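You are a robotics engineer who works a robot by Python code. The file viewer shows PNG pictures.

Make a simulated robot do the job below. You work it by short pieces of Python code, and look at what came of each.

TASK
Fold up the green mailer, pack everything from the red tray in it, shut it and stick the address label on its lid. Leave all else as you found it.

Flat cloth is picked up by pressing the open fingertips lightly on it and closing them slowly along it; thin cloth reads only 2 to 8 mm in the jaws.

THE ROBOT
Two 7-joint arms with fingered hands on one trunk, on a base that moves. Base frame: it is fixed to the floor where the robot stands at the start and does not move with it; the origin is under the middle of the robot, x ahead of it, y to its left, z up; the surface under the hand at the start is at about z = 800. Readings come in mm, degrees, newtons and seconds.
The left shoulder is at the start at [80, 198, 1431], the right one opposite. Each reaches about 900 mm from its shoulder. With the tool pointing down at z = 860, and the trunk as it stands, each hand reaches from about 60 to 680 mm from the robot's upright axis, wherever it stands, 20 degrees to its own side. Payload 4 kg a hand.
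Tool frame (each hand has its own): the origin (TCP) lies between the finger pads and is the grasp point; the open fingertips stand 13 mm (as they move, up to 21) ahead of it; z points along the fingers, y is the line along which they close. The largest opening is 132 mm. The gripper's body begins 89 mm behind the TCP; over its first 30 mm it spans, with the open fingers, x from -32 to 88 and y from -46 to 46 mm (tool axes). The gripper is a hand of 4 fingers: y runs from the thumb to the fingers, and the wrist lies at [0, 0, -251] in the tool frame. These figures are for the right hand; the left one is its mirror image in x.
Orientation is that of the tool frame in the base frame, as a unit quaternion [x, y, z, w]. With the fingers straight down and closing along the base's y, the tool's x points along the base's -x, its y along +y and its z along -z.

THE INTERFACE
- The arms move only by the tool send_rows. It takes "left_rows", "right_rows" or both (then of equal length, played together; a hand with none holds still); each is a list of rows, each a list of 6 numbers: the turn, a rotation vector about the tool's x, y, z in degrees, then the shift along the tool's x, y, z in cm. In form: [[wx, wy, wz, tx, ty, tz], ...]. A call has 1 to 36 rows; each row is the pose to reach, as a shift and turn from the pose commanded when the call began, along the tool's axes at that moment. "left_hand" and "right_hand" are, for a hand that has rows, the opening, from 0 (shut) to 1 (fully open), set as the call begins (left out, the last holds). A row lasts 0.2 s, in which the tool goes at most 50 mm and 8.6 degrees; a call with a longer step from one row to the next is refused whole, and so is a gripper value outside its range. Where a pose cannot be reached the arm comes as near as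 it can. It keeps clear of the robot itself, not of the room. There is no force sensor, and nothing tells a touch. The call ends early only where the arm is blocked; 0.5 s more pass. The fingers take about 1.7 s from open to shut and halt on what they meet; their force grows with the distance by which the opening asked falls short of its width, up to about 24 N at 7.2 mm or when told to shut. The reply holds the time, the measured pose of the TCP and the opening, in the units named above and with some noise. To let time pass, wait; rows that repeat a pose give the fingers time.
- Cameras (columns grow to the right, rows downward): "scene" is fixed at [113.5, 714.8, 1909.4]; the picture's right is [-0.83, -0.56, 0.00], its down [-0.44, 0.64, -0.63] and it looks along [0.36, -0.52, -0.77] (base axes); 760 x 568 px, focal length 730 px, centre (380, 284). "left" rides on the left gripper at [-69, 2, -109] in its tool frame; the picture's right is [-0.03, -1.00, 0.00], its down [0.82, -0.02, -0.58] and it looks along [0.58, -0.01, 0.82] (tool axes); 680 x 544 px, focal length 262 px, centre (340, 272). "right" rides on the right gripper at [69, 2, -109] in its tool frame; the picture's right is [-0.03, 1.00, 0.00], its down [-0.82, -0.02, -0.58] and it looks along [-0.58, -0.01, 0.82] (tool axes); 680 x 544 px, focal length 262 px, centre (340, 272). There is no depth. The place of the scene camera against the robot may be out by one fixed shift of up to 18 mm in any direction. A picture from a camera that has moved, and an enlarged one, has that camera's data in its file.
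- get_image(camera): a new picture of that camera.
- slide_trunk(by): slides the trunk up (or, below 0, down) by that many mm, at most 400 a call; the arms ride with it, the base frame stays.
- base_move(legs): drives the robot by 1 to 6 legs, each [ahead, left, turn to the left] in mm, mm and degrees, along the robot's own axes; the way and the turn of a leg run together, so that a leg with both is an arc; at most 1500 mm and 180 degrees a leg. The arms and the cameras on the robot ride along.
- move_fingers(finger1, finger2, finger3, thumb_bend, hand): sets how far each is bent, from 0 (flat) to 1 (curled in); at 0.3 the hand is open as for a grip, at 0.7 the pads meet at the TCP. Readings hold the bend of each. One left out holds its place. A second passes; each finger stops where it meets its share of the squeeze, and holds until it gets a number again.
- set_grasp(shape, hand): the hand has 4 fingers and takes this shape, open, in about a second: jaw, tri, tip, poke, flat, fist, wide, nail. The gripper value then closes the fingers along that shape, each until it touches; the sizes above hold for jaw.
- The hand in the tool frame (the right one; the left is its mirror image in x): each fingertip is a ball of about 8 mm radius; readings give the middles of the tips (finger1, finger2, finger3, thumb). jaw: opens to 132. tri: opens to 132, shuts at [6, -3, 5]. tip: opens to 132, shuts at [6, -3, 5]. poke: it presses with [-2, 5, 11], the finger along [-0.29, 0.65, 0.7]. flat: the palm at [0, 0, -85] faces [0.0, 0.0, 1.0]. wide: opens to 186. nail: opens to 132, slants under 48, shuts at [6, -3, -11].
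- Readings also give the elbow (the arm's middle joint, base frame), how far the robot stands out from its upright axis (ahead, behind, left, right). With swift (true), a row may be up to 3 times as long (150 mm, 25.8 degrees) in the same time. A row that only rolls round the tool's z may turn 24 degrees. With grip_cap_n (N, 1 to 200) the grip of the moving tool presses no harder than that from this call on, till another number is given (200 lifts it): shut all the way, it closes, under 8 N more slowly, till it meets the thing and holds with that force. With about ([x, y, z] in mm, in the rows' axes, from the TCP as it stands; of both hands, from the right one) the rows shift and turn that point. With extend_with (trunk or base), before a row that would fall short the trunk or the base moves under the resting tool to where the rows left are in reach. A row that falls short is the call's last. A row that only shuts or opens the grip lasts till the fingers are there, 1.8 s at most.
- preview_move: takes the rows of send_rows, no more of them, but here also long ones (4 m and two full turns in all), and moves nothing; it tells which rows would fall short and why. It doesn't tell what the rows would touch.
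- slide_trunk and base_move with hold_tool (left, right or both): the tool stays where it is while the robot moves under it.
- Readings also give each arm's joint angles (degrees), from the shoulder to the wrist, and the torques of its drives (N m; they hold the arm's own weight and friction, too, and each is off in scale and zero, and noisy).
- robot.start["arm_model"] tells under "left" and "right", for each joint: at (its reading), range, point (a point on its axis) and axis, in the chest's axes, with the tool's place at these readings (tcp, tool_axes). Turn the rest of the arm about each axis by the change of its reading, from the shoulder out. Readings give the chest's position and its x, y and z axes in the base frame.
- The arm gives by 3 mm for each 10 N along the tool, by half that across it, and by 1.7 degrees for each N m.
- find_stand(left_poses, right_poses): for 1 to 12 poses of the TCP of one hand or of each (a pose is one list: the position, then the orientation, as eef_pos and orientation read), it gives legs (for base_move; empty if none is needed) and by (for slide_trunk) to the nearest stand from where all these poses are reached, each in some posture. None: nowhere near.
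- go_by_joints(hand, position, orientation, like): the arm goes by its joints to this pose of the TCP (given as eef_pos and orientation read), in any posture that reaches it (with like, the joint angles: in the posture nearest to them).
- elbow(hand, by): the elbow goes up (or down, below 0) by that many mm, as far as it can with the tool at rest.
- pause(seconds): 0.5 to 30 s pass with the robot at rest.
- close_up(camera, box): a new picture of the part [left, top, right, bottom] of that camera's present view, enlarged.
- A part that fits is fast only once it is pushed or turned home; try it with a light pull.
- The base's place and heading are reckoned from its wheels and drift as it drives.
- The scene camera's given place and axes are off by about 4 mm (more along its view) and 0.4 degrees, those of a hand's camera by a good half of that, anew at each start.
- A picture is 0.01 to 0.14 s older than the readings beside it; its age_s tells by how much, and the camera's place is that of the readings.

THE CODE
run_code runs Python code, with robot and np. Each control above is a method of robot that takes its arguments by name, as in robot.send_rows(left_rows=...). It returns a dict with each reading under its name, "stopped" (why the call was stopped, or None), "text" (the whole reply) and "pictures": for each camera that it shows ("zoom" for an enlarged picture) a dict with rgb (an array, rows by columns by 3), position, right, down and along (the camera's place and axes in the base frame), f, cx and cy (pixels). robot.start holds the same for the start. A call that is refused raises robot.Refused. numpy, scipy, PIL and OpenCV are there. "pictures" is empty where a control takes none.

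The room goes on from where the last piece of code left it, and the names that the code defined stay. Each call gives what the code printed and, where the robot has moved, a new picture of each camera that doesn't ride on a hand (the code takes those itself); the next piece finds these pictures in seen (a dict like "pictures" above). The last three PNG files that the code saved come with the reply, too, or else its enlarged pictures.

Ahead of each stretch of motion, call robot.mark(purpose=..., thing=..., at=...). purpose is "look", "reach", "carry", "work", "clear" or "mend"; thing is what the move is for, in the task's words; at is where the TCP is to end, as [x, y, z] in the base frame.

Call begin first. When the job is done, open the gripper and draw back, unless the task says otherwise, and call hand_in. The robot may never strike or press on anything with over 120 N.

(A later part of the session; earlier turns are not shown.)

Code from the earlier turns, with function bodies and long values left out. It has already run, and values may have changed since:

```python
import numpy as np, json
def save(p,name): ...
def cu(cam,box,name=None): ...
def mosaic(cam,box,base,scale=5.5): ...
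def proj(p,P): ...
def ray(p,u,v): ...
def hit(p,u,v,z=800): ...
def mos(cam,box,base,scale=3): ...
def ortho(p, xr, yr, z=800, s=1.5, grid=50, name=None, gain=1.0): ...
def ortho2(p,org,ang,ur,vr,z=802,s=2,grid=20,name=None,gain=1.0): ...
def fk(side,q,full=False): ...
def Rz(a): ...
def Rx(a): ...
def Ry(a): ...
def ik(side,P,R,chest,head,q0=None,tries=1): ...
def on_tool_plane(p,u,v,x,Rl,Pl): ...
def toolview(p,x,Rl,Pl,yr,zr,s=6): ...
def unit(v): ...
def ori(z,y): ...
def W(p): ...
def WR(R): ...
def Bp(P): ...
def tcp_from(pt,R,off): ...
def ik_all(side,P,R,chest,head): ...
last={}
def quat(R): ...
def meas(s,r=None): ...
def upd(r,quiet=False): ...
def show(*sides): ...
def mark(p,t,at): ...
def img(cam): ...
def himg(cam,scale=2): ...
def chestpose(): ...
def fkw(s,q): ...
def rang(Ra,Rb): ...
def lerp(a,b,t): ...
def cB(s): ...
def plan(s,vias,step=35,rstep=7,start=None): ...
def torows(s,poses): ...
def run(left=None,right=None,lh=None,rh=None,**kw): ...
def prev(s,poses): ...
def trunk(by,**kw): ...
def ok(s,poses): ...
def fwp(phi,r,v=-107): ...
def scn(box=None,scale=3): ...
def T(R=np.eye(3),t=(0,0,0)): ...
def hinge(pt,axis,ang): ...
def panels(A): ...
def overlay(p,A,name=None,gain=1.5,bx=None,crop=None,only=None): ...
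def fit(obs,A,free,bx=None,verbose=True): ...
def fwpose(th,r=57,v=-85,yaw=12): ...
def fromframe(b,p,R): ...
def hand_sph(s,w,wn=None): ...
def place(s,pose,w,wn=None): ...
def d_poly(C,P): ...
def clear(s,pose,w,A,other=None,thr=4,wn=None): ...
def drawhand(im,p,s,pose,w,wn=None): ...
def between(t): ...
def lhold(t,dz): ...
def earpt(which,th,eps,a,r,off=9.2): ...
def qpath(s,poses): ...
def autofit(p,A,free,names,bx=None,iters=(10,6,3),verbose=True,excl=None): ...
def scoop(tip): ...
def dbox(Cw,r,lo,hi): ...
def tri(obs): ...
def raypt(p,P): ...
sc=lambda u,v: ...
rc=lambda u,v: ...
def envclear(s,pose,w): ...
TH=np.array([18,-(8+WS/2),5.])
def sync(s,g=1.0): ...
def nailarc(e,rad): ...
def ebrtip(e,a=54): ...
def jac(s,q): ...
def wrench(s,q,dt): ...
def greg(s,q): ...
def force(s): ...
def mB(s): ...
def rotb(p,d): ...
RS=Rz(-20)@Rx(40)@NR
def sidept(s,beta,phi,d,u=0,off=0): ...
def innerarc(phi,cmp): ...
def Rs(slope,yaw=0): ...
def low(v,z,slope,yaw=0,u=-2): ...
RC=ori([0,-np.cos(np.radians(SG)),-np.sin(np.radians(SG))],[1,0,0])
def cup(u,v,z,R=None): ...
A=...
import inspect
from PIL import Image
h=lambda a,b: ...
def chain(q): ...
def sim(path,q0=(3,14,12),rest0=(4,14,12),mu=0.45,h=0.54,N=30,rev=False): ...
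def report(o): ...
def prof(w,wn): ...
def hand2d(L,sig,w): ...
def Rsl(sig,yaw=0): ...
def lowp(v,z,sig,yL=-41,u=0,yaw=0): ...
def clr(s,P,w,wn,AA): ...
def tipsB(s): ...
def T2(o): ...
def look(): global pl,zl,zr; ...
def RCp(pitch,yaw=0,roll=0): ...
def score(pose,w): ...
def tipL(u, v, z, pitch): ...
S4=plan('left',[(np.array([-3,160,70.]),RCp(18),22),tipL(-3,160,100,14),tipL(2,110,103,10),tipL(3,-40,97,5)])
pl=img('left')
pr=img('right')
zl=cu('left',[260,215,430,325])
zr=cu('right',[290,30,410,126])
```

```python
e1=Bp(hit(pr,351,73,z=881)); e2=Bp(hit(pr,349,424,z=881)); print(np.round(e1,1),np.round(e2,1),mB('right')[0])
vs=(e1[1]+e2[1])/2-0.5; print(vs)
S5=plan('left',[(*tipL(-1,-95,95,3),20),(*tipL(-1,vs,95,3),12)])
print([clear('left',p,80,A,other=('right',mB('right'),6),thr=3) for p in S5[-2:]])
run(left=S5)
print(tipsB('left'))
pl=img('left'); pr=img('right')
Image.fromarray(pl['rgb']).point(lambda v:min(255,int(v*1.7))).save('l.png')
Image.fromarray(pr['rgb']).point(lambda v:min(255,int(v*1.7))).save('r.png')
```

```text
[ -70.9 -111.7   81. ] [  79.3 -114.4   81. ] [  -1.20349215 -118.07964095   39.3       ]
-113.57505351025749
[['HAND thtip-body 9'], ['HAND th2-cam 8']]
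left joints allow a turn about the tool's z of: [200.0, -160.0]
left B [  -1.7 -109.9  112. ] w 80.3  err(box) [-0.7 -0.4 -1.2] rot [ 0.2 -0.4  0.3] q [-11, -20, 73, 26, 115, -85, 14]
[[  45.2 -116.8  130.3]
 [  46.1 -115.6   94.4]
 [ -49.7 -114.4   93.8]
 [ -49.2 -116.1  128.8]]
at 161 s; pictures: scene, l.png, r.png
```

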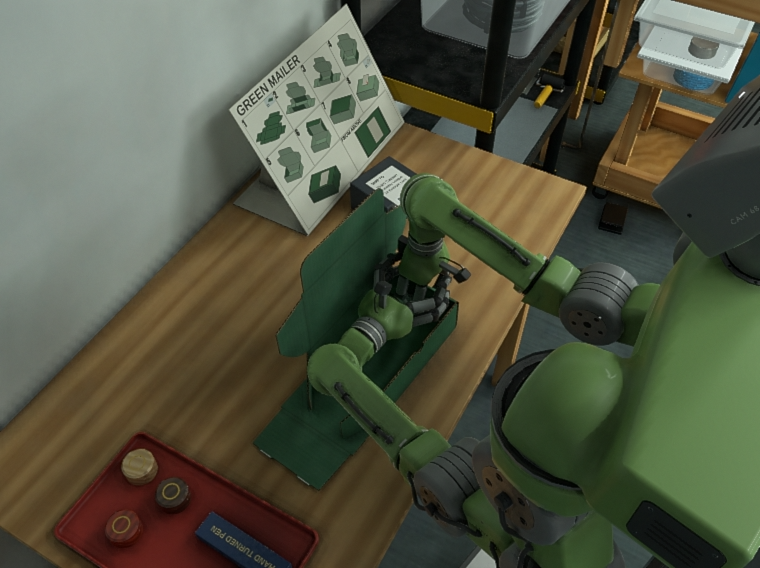

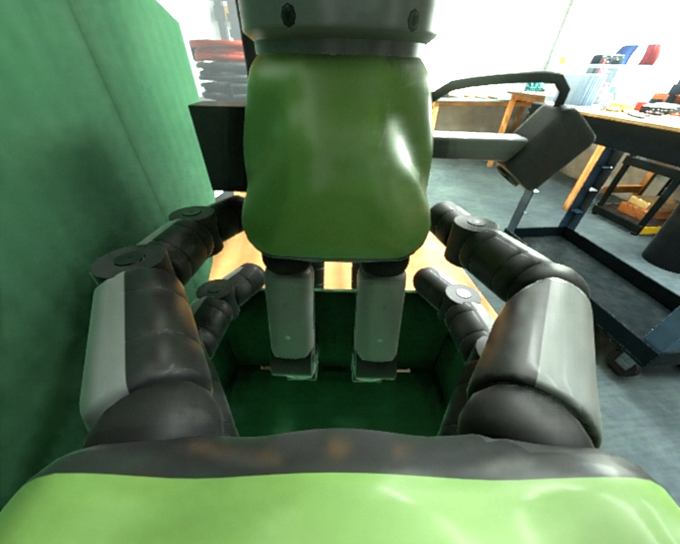

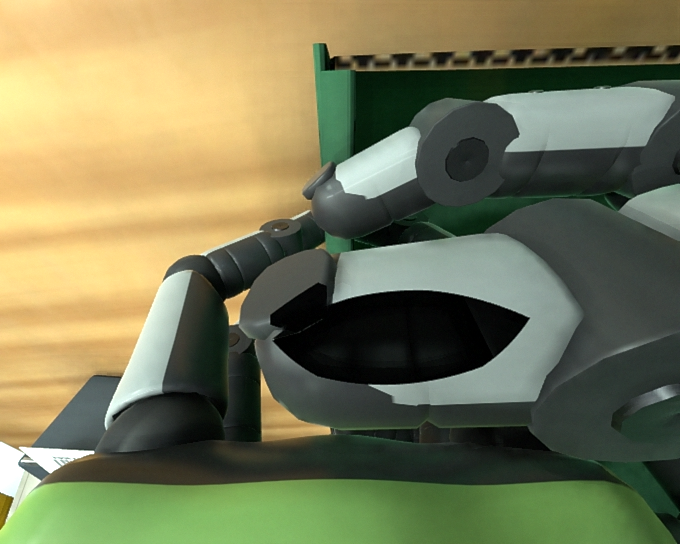

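```python
S6=[tipL(-1,vs-0.5,z,3) for z in (92,89,86,83,81,81)]
mark('work','top of the right inner wall',W(S6[-1][0]))
run(left=S6)
print(tipsB('left')); force('left'); print(mB('right')[0],last['right_width'])
zl=cu('left',[245,330,435,420]); Image.fromarray(zl['rgb']).point(lambda v:min(255,int(v*3))).save('z.png')
zr=cu('right',[290,30,410,126]); Image.fromarray(zr['rgb']).point(lambda v:min(255,int(v*2.2))).save('z2.png')
```

```text
left joints allow a turn about the tool's z of: [200.0, -170.0]
left B [  -0.5 -110.4  105.1] w 79.7  err(box) [ 0.5 -0.3  5.9] rot [-0.4 -0.3  0.3] q [-11, -18, 71, 25, 116, -85, 12]
[[  46.4 -117.1  123.4]
 [  46.1 -114.5   86.9]
 [ -49.7 -114.9   86.7]
 [ -48.  -116.4  122. ]]
left pushes with [  2.2   0.4 -12.2] N, moment [ 0.37 -0.24  0.24]
[  -0.52610238 -117.26040771   35.5       ] 17.9
at 162 s; pictures: scene, z.png, z2.png
```

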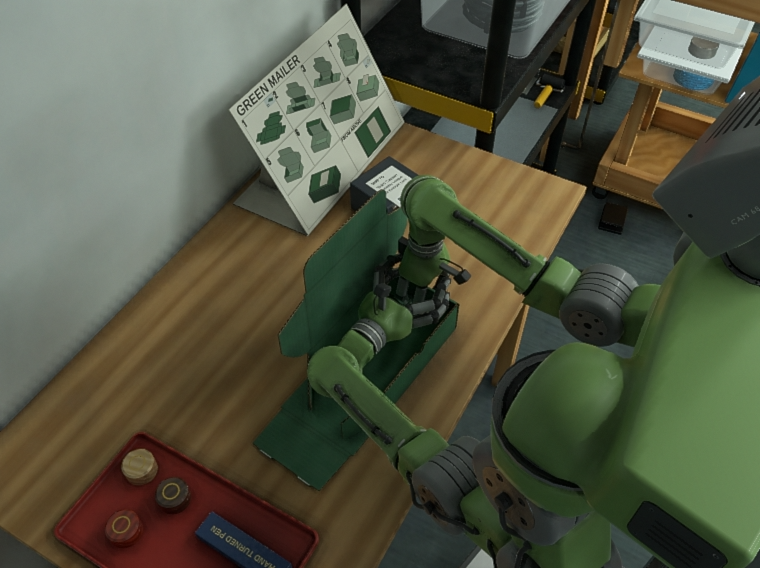

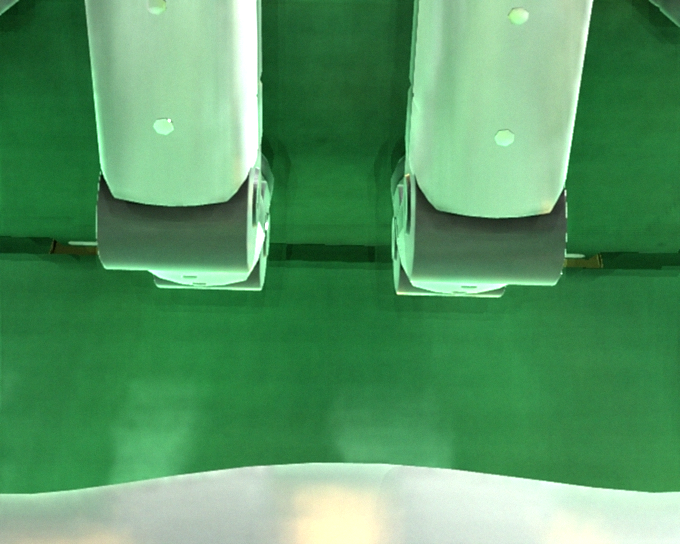

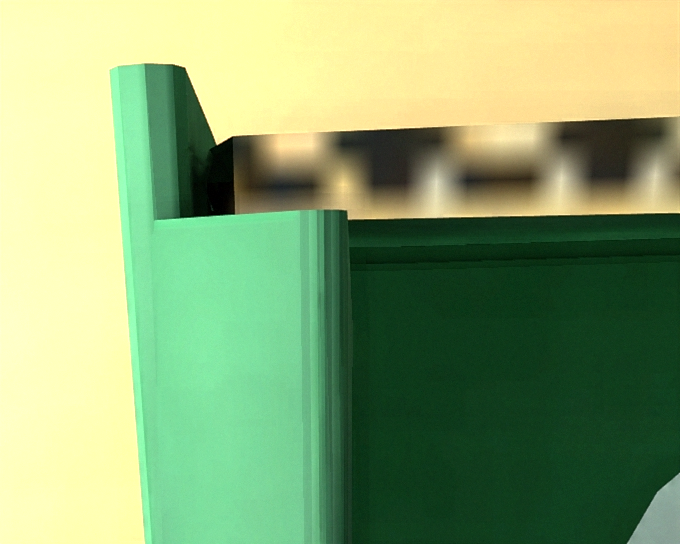

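```python
S6=[tipL(-1,vs-0.5,z,3) for z in (79,77,75,73,72,72)]
pR,RR=cB('right')
SR=[(np.array([pR[0],-117.5,z]),RR) for z in (37,35,33,31,30,30)]
run(left=S6,right=SR)
print(tipsB('left')); force('left'); force('right'); print(mB('right')[0],last['right_width'])
zl=cu('left',[245,330,435,420]); Image.fromarray(zl['rgb']).point(lambda v:min(255,int(v*3))).save('z.png')
zr=cu('right',[290,30,410,126]); Image.fromarray(zr['rgb']).point(lambda v:min(255,int(v*2.2))).save('z2.png')
```

```text
left joints allow a turn about the tool's z of: [190.0, -170.0]
right joints allow a turn about the tool's z of: [220.0, -150.0]
left B [  -0.3 -109.5  104.7] w 80.0  err(box) [ 0.7  0.6 14.5] rot [-1.  -0.2  0.5] q [-11, -17, 70, 24, 117, -85, 12]
right B [  -0.2 -117.6   35.4] w 18.3  err(box) [-0.4 -0.1  5.4] rot [-0.3 -0.6 -0.2] q [-9, -14, 75, 45, 49, -134, -38]
[[  46.7 -115.8  123. ]
 [  47.7 -113.6   87.2]
 [ -49.6 -114.4   86.4]
 [ -47.7 -115.5  121.8]]
left pushes with [  6.4  -1.8 -28.3] N, moment [ 0.21 -0.51 -0.46]
right pushes with [ 0.1  0.2 -2.9] N, moment [-0.01  0.92 -0.1 ]
[  -0.21784285 -117.55191425   35.4       ] 18.3
at 164 s; pictures: scene, z.png, z2.png
```

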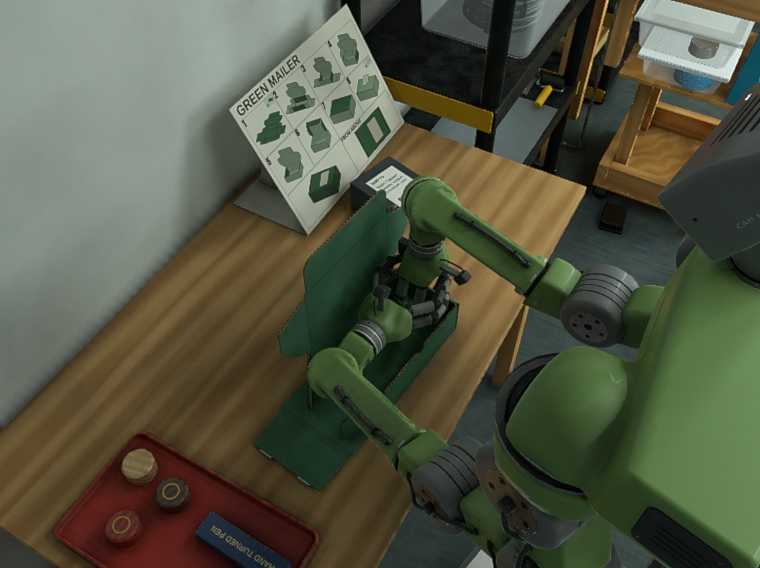

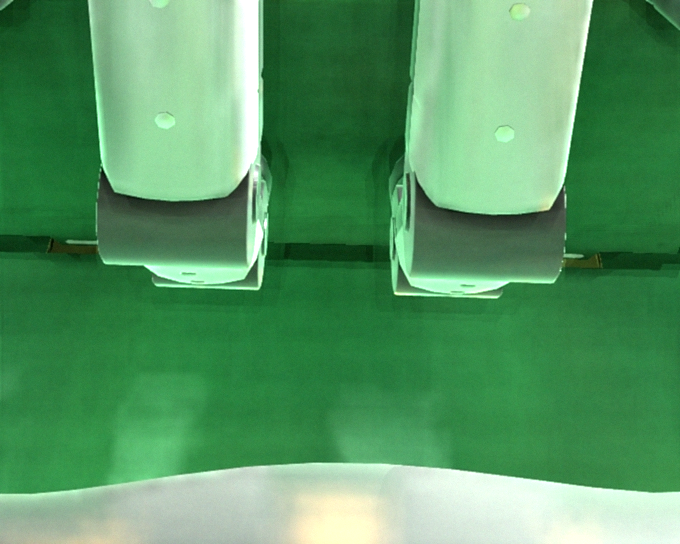

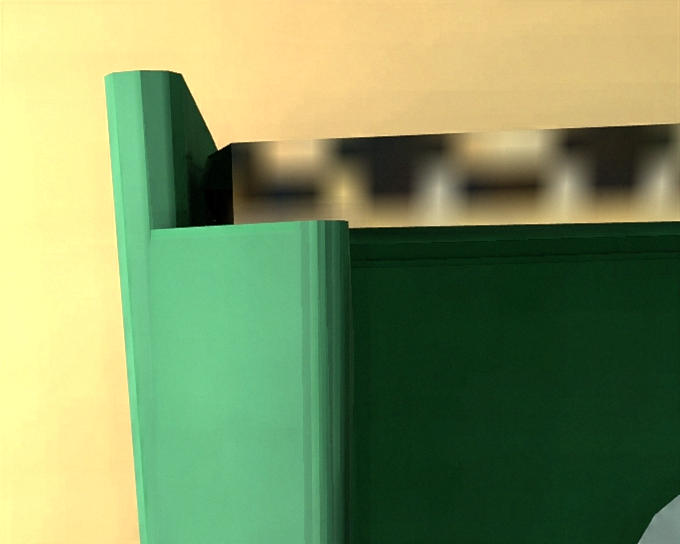

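```python
pR,RR=cB('right')
run(right=[(pR,RR)]*4,rh=0.0,grip_cap_n=9)
print(tipsB('left')); force('left'); force('right'); print(mB('right')[0],last['right_width'],last['right_fingertips'])
zl=cu('left',[245,330,435,420]); Image.fromarray(zl['rgb']).point(lambda v:min(255,int(v*3))).save('z.png')
zr=cu('right',[290,30,410,126]); Image.fromarray(zr['rgb']).point(lambda v:min(255,int(v*2.2))).save('z2.png')
```

```text
right joints allow a turn about the tool's z of: [220.0, -150.0]
right B [-1.000e-01 -1.167e+02  3.220e+01] w 19.0  err(box) [-0.4  0.8  2.2] rot [-0.3 -0.5 -0.3] q [-9, -15, 75, 45, 49, -134, -38]
[[  48.5 -115.   121.7]
 [  49.6 -113.3   84.9]
 [ -47.7 -113.4   85. ]
 [ -45.9 -114.6  120.4]]
left pushes with [  6.7  -1.7 -25.4] N, moment [ 0.44 -0.44 -0.3 ]
right pushes with [ 3.1 -1.3 -1.5] N, moment [0.12 1.46 0.04]
[  -0.14021915 -116.749434     32.2       ] 19.0 [[18.3, 9.7, 2.4], [-17.8, 10.4, 2.2], [-17.7, -11.4, 2.2], [17.9, -11.9, 1.8]]
at 166 s; pictures: scene, z.png, z2.png
```

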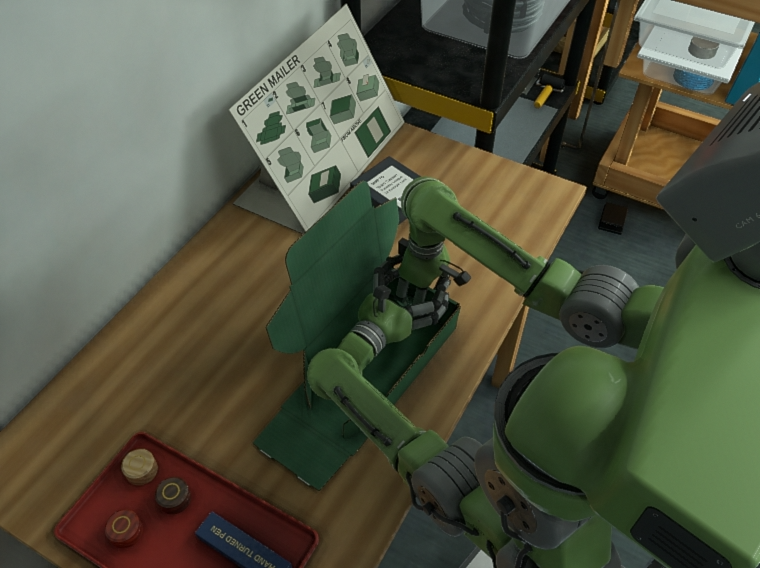

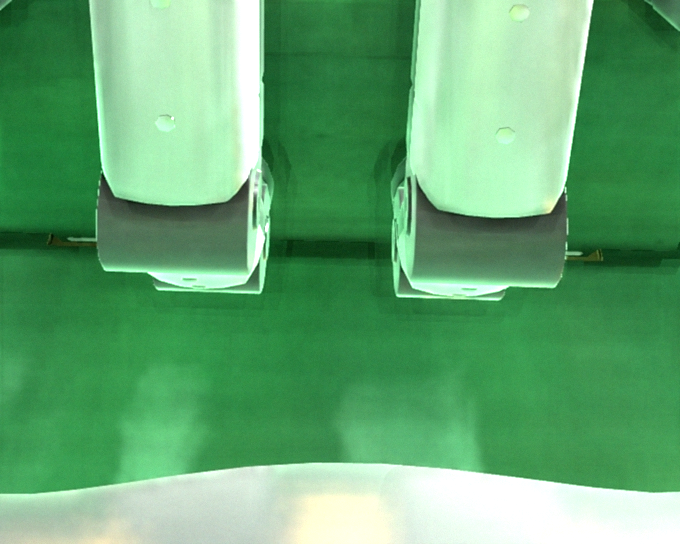

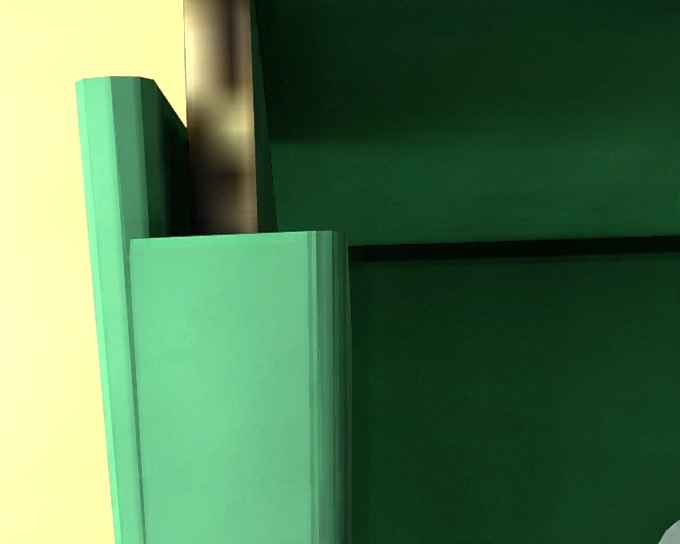

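```python
pl=img('left'); pr=img('right')
Image.fromarray(pl['rgb']).resize((1360,1088),Image.LANCZOS).point(lambda v:min(255,int(v*1.9))).save('l.png')
Image.fromarray(pr['rgb']).point(lambda v:min(255,int(v*1.7))).save('r.png')
a=cu('left',[250,355,290,385])['rgb']; b=cu('left',[390,358,430,388])['rgb']
Image.fromarray(np.hstack([a,b])).point(lambda v:min(255,int(v*3))).save('z.png')
print(last.keys())
```

```text
dict_keys(['stopped', 'clock', 'left_eef_pos', 'left_orientation', 'left_width', 'left_shape', 'left_bend', 'left_fingertips', 'left_joint angles', 'left_joint torques', 'left_elbow', 'right_eef_pos', 'right_orientation', 'right_width', 'right_shape', 'right_bend', 'right_fingertips', 'right_joint angles', 'right_joint torques', 'right_elbow', 'trunk travel left (down, up)', 'robot x, y, heading', 'stands out', 'chest position', 'chest axes', 'stopped (right hand)', "left joints allow a turn about the tool's z of", "right joints allow a turn about the tool's z of", 'stopped in row 6 (right hand)'])
at 166 s; pictures: l.png, r.png, z.png
```

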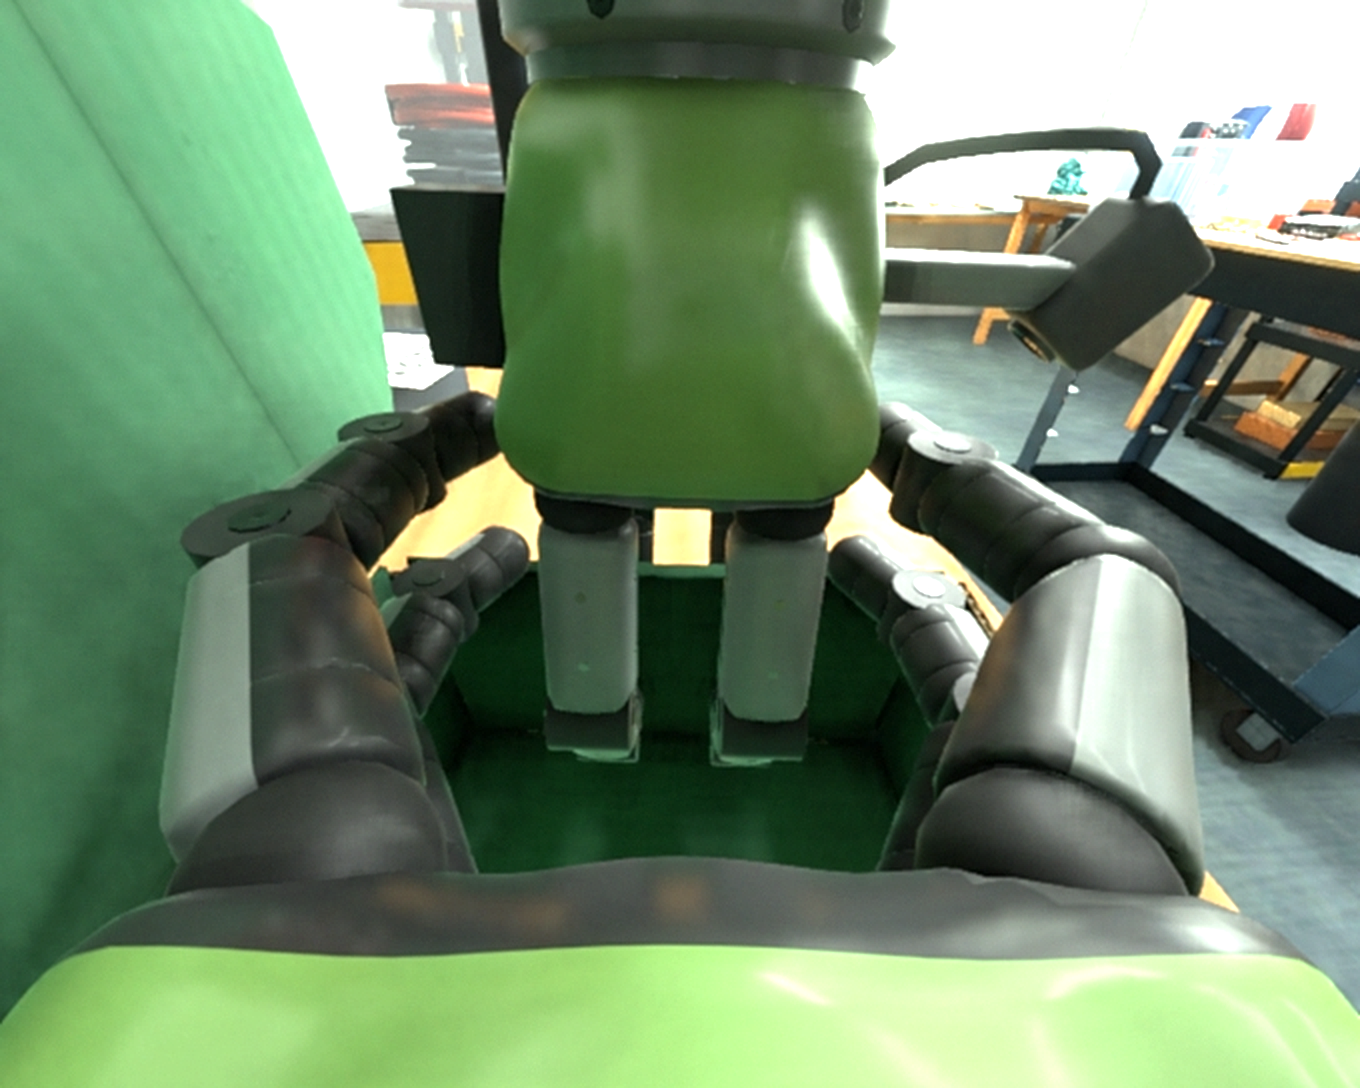

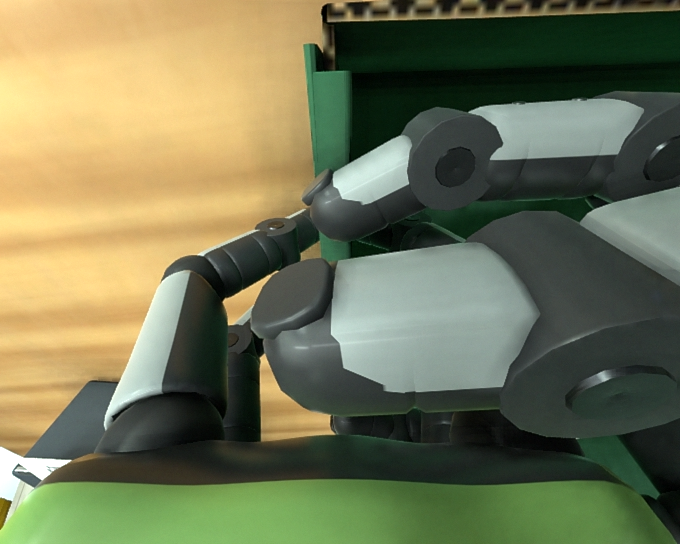

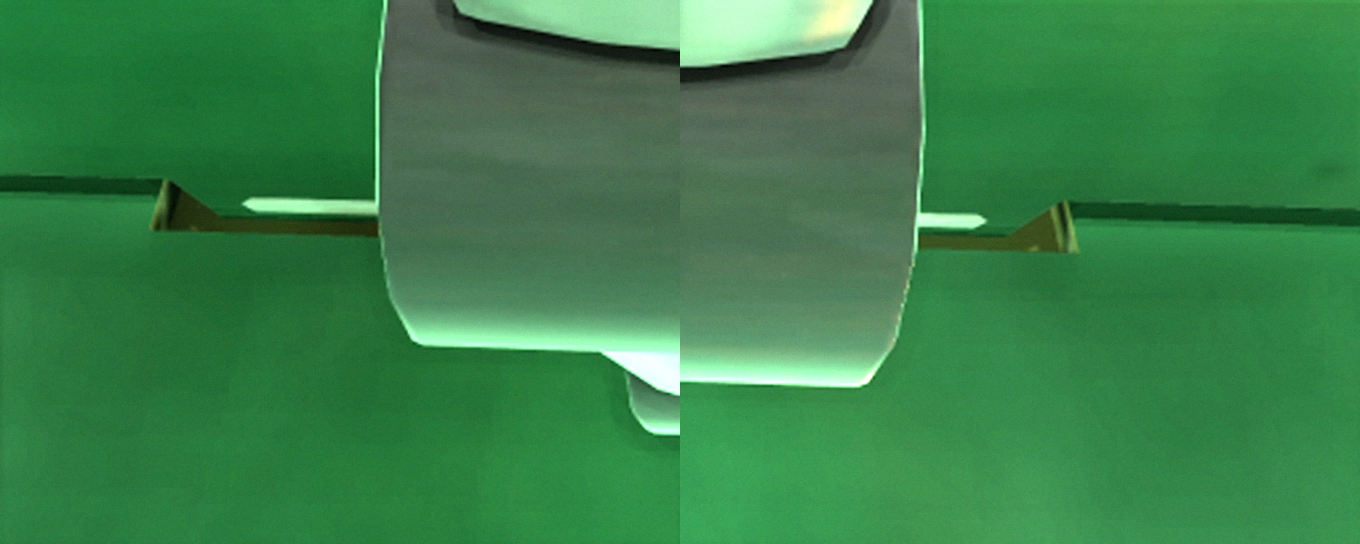

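```python
S6=[tipL(-1,vs+0.5,z,3) for z in (69,66,63,61,61)]
run(left=S6)
print(tipsB('left')); force('left'); print(mB('right')[0],last['right_width'],last['right_fingertips'])
def tabs():
    a=cu('left',[250,350,290,385])['rgb']; b=cu('left',[390,353,430,388])['rgb']
    Image.fromarray(np.hstack([a,b])).point(lambda v:min(255,int(v*3))).save('z.png')
    zr=cu('right',[270,0,410,112]); Image.fromarray(zr['rgb']).point(lambda v:min(255,int(v*2.2))).save('z2.png')
tabs()
```

```text
left joints allow a turn about the tool's z of: [190.0, -170.0]
left B [   1.9 -107.5  102.5] w 80.5  err(box) [ 2.9  1.5 23.3] rot [-1.6 -0.2  0.6] q [-10, -16, 68, 24, 118, -86, 11]
[[  48.9 -113.5  120.9]
 [  49.3 -111.7   84.7]
 [ -47.3 -112.7   84.2]
 [ -45.5 -113.4  119.6]]
left pushes with [ 11.7  -4.2 -43. ] N, moment [ 0.42 -0.73 -0.85]
[  -2.24777689 -116.5081864    33.3       ] 19.6 [[18.4, 10.7, 1.6], [-18.1, 10.7, 2.6], [-17.7, -11.4, 2.2], [17.9, -11.9, 1.8]]
at 167 s; pictures: scene, z.png, z2.png
```

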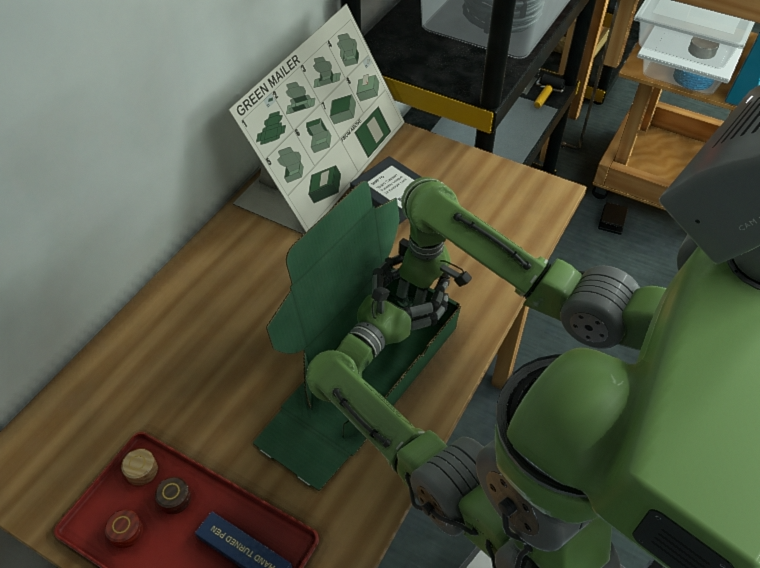

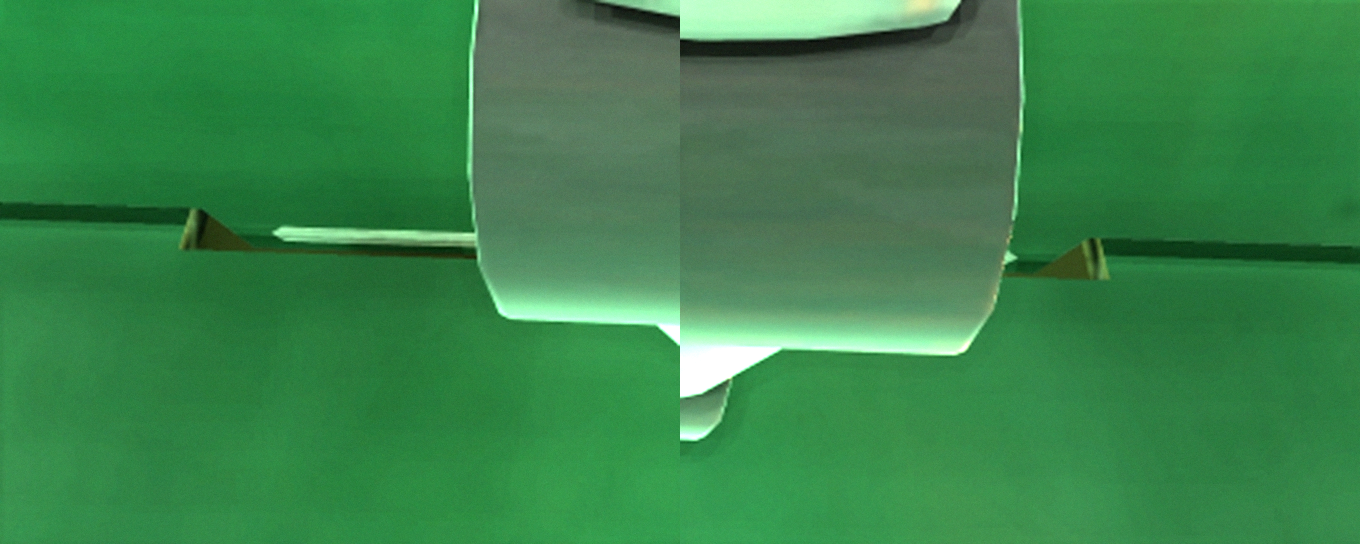

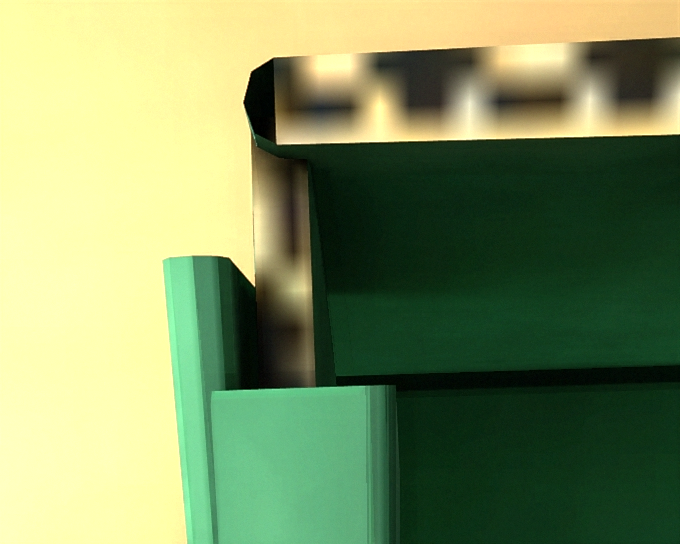

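```python
pR,RR=cB('right')
r=robot.send_rows(right_rows=[[0,0,0,0,0,0]]*3,right_hand=0.0,grip_cap_n=200); upd(r,quiet=True)
print(r['text'])
tabs()
```

```text
clock: 168.1
left_eef_pos: [525.4, -30.2, 902.5]
left_orientation: [0.51, 0.502, -0.497, 0.491]
left_width: 80.2
left_shape: wide
left_bend: [0.46, 0.46, 0.45, 0.46]
left_fingertips: [[-18.4, 47.0, 6.1], [18.4, 46.9, 5.6], [18.0, -49.3, 5.1], [-17.4, -47.4, 5.0]]
left_joint angles: [-10.5, -15.9, 68.3, 24.0, 117.7, -85.5, 11.1]
left_joint torques: [2.38, -5.71, -7.94, -7.45, -9.29, -0.14, -0.74]
left_elbow: [257.5, 316.1, 1015.6]
right_eef_pos: [521.6, -39.5, 830.8]
right_orientation: [0.019, 1.0, -0.003, 0.003]
right_width: 19.5
right_shape: jaw
right_bend: [0.7, 0.7, 0.7, 0.65]
right_fingertips: [[18.4, 10.0, 2.9], [-18.1, 9.8, 1.7], [-18.4, -9.8, 1.5], [17.6, -10.3, 0.9]]
right_joint angles: [-8.7, -14.3, 74.8, 45.0, 49.0, -133.4, -38.4]
right_joint torques: [-0.06, 9.36, 12.09, 6.32, -0.02, -0.73, 0.06]
right_elbow: [218.3, -38.8, 1035.7]
right joints allow a turn about the tool's z of: [220.0, -150.0]
trunk travel left (down, up): [-658.0, 182.0]
robot x, y, heading: [42.7, 169.7, -8.5]
stands out: [567.0, 275.0, 279.0, 275.0]
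chest position: [44.9, 168.6, 1248.6]
chest axes: [[0.9888, -0.149, 0.003], [0.149, 0.9888, -0.0015], [-0.0028, 0.0019, 1.0]]
at 168 s; pictures: scene, z.png, z2.png
```

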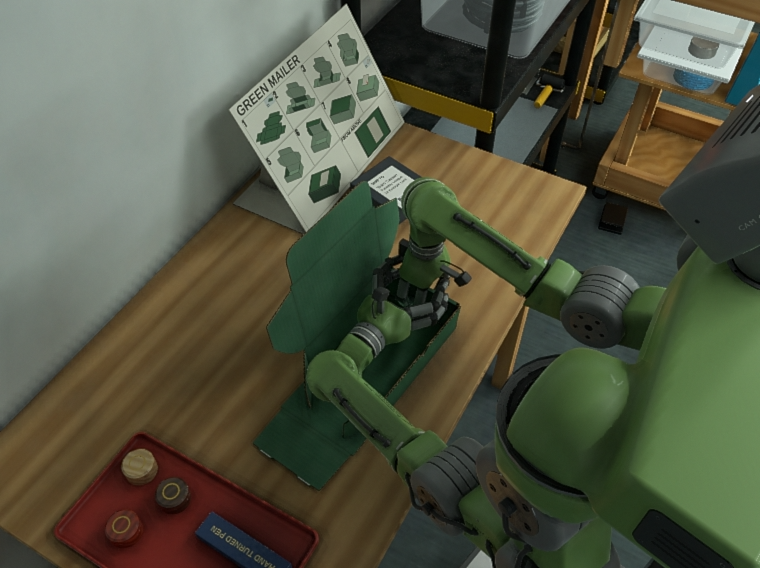

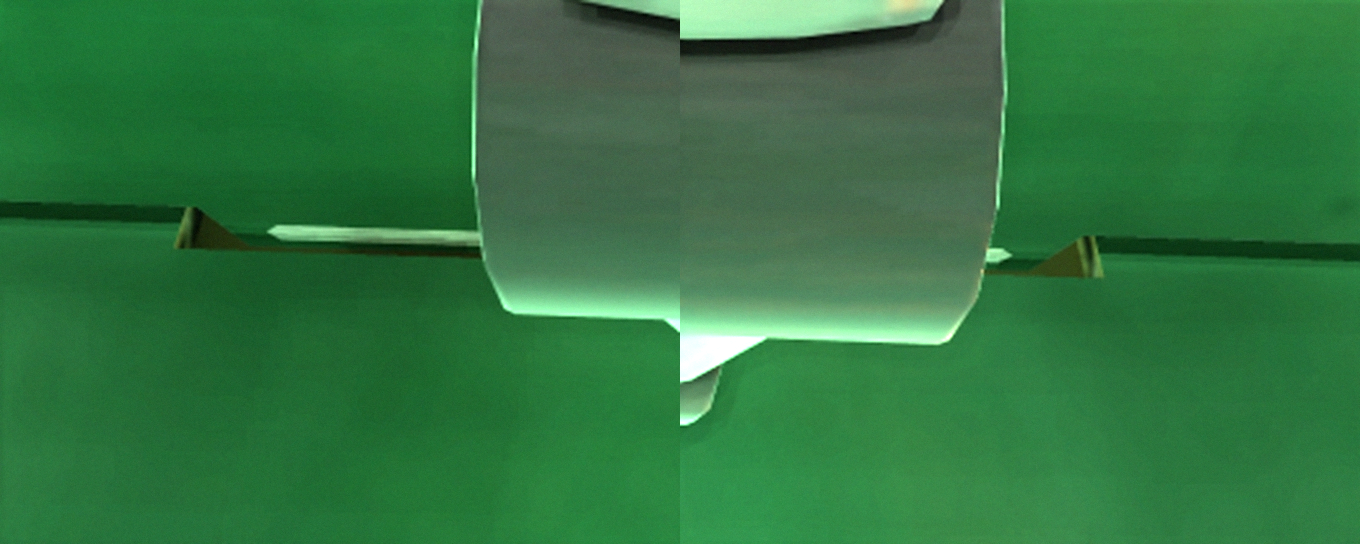

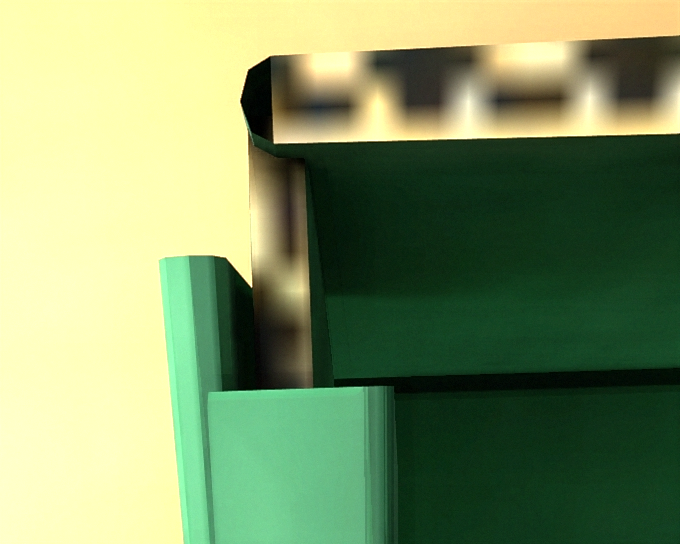

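```python
mark('clear','right inner wall of the green mailer',W(tipL(0,-100,96,3)[0]))
S6=[tipL(-1,vs+0.5,z,3) for z in (66,72,78,84,90,94)]
SR=[(np.array([-1,-116.5,z]),RR) for z in (31,32,33,34,34,34)]
run(left=S6,right=SR,rh=30/132)
print(tipsB('left')); print(mB('right')[0],last['right_width'],last['right_fingertips'])
pl=img('left'); Image.fromarray(pl['rgb']).point(lambda v:min(255,int(v*1.9))).save('l.png')
tabs()
```

```text
left joints allow a turn about the tool's z of: [200.0, -160.0]
right joints allow a turn about the tool's z of: [220.0, -150.0]
left B [  -0.9 -109.7  111.5] w 79.0  err(box) [ 0.1 -0.6 -0.7] rot [ 0.2 -0.4  0.2] q [-11, -19, 71, 28, 115, -85, 15]
right B [ 1.00e-01 -1.17e+02  3.44e+01] w 29.3  err(box) [ 1.1 -0.5  0.4] rot [-0.2 -0.1 -0.1] q [-9, -15, 76, 45, 50, -134, -38]
[[  46.  -116.6  129.9]
 [  47.8 -113.2   93.5]
 [ -47.5 -113.6   92.9]
 [ -48.4 -115.8  128.2]]
[ 6.80793625e-02 -1.17043733e+02  3.44000000e+01] 29.3 [[18.2, 22.7, 5.4], [-18.3, 22.4, 4.3], [-18.3, -22.2, 4.6], [18.2, -23.2, 5.5]]
at 170 s; pictures: scene, l.png, z.png, z2.png
```

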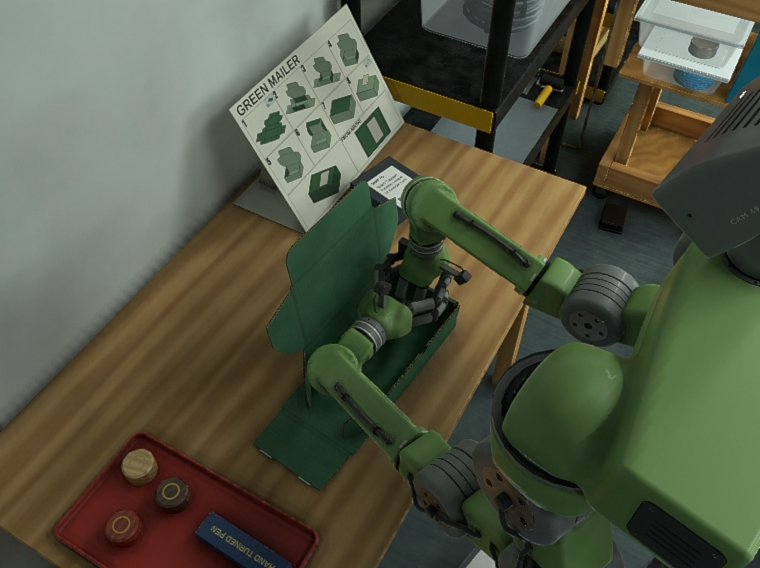

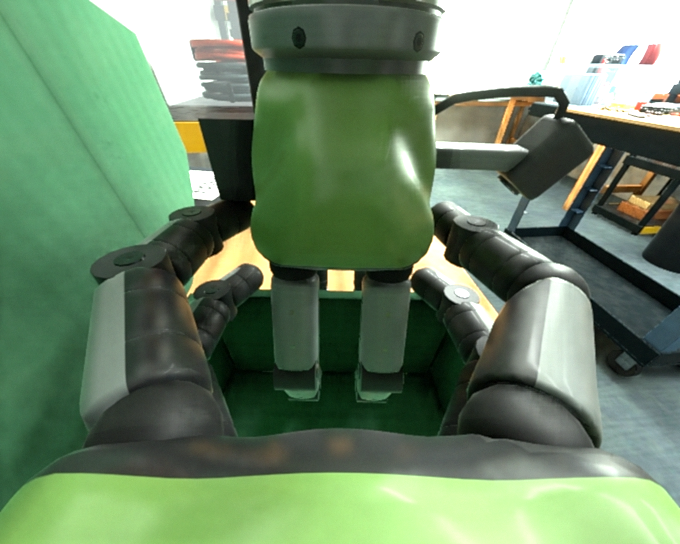

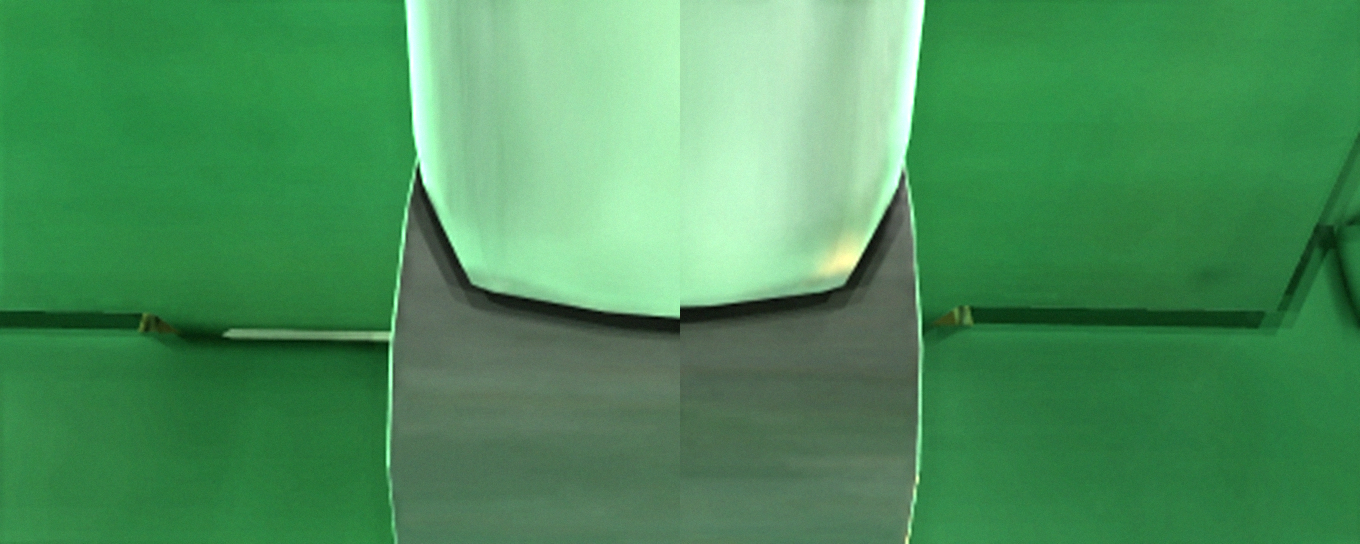

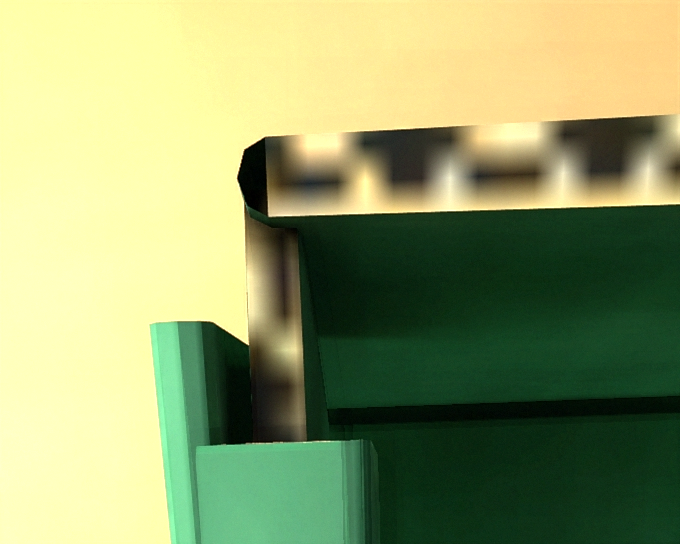

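```python
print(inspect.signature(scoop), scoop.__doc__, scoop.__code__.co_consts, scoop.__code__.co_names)
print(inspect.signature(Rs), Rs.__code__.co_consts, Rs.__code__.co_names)
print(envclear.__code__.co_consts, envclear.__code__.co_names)
import dis
dis.dis(scoop)
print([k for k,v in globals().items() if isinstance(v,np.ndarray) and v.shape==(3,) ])
ps=scn([40,400,360,568],3); save(ps,'s.png')
```

```text
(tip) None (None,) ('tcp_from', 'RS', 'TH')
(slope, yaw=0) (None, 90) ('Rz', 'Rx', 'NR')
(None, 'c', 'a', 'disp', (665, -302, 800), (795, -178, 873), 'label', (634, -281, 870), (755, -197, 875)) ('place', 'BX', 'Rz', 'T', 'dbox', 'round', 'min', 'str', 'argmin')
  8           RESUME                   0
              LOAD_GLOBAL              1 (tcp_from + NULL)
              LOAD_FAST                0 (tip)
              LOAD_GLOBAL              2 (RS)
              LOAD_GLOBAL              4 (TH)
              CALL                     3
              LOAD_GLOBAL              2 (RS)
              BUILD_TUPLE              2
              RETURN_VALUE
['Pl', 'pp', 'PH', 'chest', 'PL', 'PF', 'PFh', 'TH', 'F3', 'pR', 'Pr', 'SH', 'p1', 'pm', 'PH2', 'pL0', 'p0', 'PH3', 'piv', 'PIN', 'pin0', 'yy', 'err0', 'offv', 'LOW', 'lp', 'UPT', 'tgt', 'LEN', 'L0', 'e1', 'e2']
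at 170 s; pictures: s.png
```

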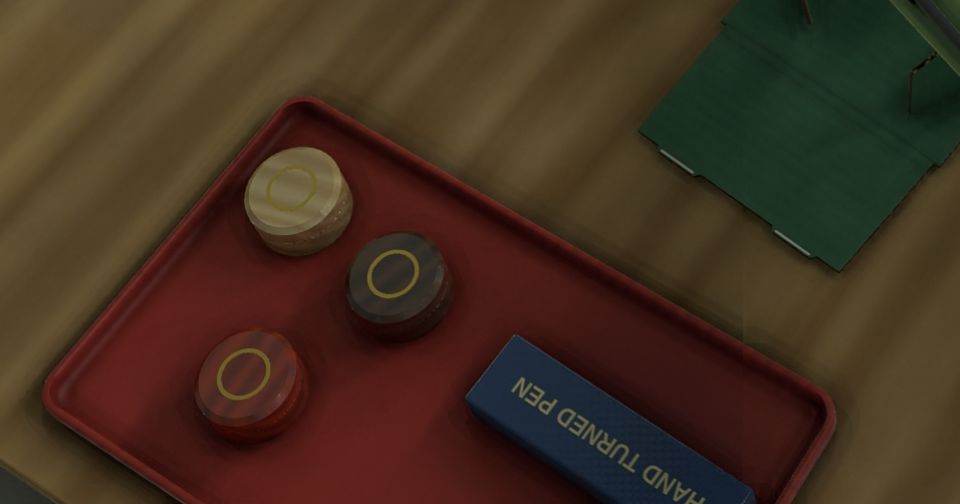

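```python
print('TH',TH,'RS',np.round(RS,3))
for nm,(a,b,z) in dict(cb=(639,132,802),cf=(839,270,802),rim1=(330,108,820),rim2=(560,238,820),rim3=(815,381,820),pen1=(517,335,830),pen2=(466,401,830),pen3=(752,491,830)).items():
    X=hit(ps,a,b,z=z); print(nm,np.round(X,1),np.round(Bp(X),1))
```

```text
TH [ 18. -31.   5.] RS [[-0.94   0.262  0.22 ]
 [ 0.342  0.72   0.604]
 [ 0.     0.643 -0.766]]
cb [605.1 352.9 802. ] [ 70.7 277.7   2. ]
cf [464.7 354.5 802. ] [-69.8 275.4   2. ]
rim1 [747.  443.3 820. ] [210. 372.  20.]
rim2 [591.4 429.  820. ] [ 54.9 353.4  20. ]
rim3 [433.2 414.  820. ] [-102.9  333.9   20. ]
pen1 [569.8 483.1 830. ] [ 31.8 406.8  30. ]
pen2 [567.7 522.6 830. ] [ 28.5 446.2  30. ]
pen3 [422.3 476.8 830. ] [-115.6  396.5   30. ]
at 170 s; pictures: none, as the robot has not moved
```

```python
def RslL(sig,yaw=0):
    s=np.radians(sig); return Rz(yaw)@ori(np.array([0,-np.cos(s),-np.sin(s)]),np.array([0,-np.sin(s),np.cos(s)]))
print(np.round(RslL(90),2))
def lowpL(v,z,sig,yL=-41,u=0,yaw=0,x=0):
    R=RslL(sig,yaw); return (np.array([u,v,z])-R@np.array([x,yL,5.]),R)
RIM=[np.array([433.2,414.,820]),np.array([747.,443.3,820])]
def trayclear(pose,w,wn=None):
    c,r,n=place('left',pose,w,wn); c=np.array([W(x) for x in c])
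    d=(RIM[1]-RIM[0]); d/=np.linalg.norm(d); nn=np.array([-d[1],d[0],0])
    s=(c-RIM[0])@nn; z=c[:,2]
    drim=np.hypot(np.maximum(np.abs(s-3)-4,0),np.maximum(z-821,0))-r
    dpen=np.hypot(np.maximum(np.abs(s-78)-22,0),np.maximum(z-835,0))-r
    return 'rim %.0f %s pen %.0f %s table %.0f'%(drim.min(),n[drim.argmin()],dpen.min(),n[dpen.argmin()],(z-800-r).min())
for v in (295,288,283):
    pose=lowpL(v,8,50,yL=-31,yaw=20,x=-18,u=-5); print(v,trayclear(pose,46))
for v,z,s in [(292,24,32),(300,30,40),(252,22,30),(215,27,23),(187,31,20)]:
    print(v,trayclear(lowpL(v,z,s),132,66))
AA=dict(A,f=85,b=85,tr=75,ir=105,efl=100,ebl=100)
for s in (47,50,75):
    print(s,clear('right',lowp(-25,10.3,s,yL=-74),132,AA,thr=8))
print(clear('right',lowp(-25,10.3,75,yL=-74),132,AA,other=('left',(np.array([0,124,36.]),RC),80),thr=2))
```

```text
[[ 1.  0.  0.]
 [ 0. -1. -0.]
 [ 0.  0. -1.]]
295 rim -2 f31 pen 40 f30 table 0
288 rim 2 f30 pen 47 f30 table 0
283 rim 4 f30 pen 51 f30 table 0
292 rim 8 th1 pen 43 th0 table 16
300 rim 16 th1 pen 46 th0 table 22
252 rim 32 th0 pen 58 body table 14
215 rim 51 body pen 65 wrist table 19
187 rim 58 body pen 64 wrist table 22
47 ['thtip-floor 0', 'thtip-table 2']
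50 ['thtip-floor -0', 'thtip-table 2']
75 ['thtip-floor 0', 'f11-efl -5', 'f21-ebl -5', 'thtip-table 2']
['thtip-floor 0', 'f11-efl -5', 'f21-ebl -5', 'HAND f12-thtip 14']
at 170 s; pictures: none, as the robot has not moved
```

```python
A.update(f=85,b=85,tr=75,ir=105,efl=28,ebl=40,efr=90,ebr=90,sr=90)
PR=plan('right',[(np.array([-1,-128,34.]),RR,8),(np.array([-1,-155,34.]),RR,12)]); PR+=[PR[-1]]
PR+=plan('right',[(np.array([-1,-150,50.]),RR,18),(np.array([-1,-147,98.]),RR,26)],start=PR[-1])
PL=plan('left',[(*tipL(-2,-60,97,4),20),(*tipL(-4,60,103,12),30),(*tipL(-4,135,100,18),22)])
print(len(PR),len(PL),ok('left',PL),ok('right',PR))
mark('work','green mailer',W(PR[-1][0]))
run(left=PL,right=PR)
pl=img('left'); pr=img('right')
Image.fromarray(pl['rgb']).resize((1360,1088),Image.LANCZOS).point(lambda v:min(255,int(v*1.7))).save('l.png')
Image.fromarray(pr['rgb']).resize((1360,1088),Image.LANCZOS).point(lambda v:min(255,int(v*1.7))).save('r.png')
```

```text
8 10 every row is in reach every row is in reach
left joints allow a turn about the tool's z of: [240.0, -130.0]
right joints allow a turn about the tool's z of: [210.0, -150.0]
left B [ -5.  135.4 118.4] w 79.3  err(box) [-1.   1.2 -0.3] rot [-0.2 -0.2  0.6] q [24, -28, 87, 30, 119, -132, 41]
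right B [  -2.  -148.1   98.5] w 29.4  err(box) [-1.  -1.1  0.5] rot [-0.3 -0.1 -0.1] q [-5, -16, 88, 39, 58, -145, -34]
at 172 s; pictures: scene, l.png, r.png
```

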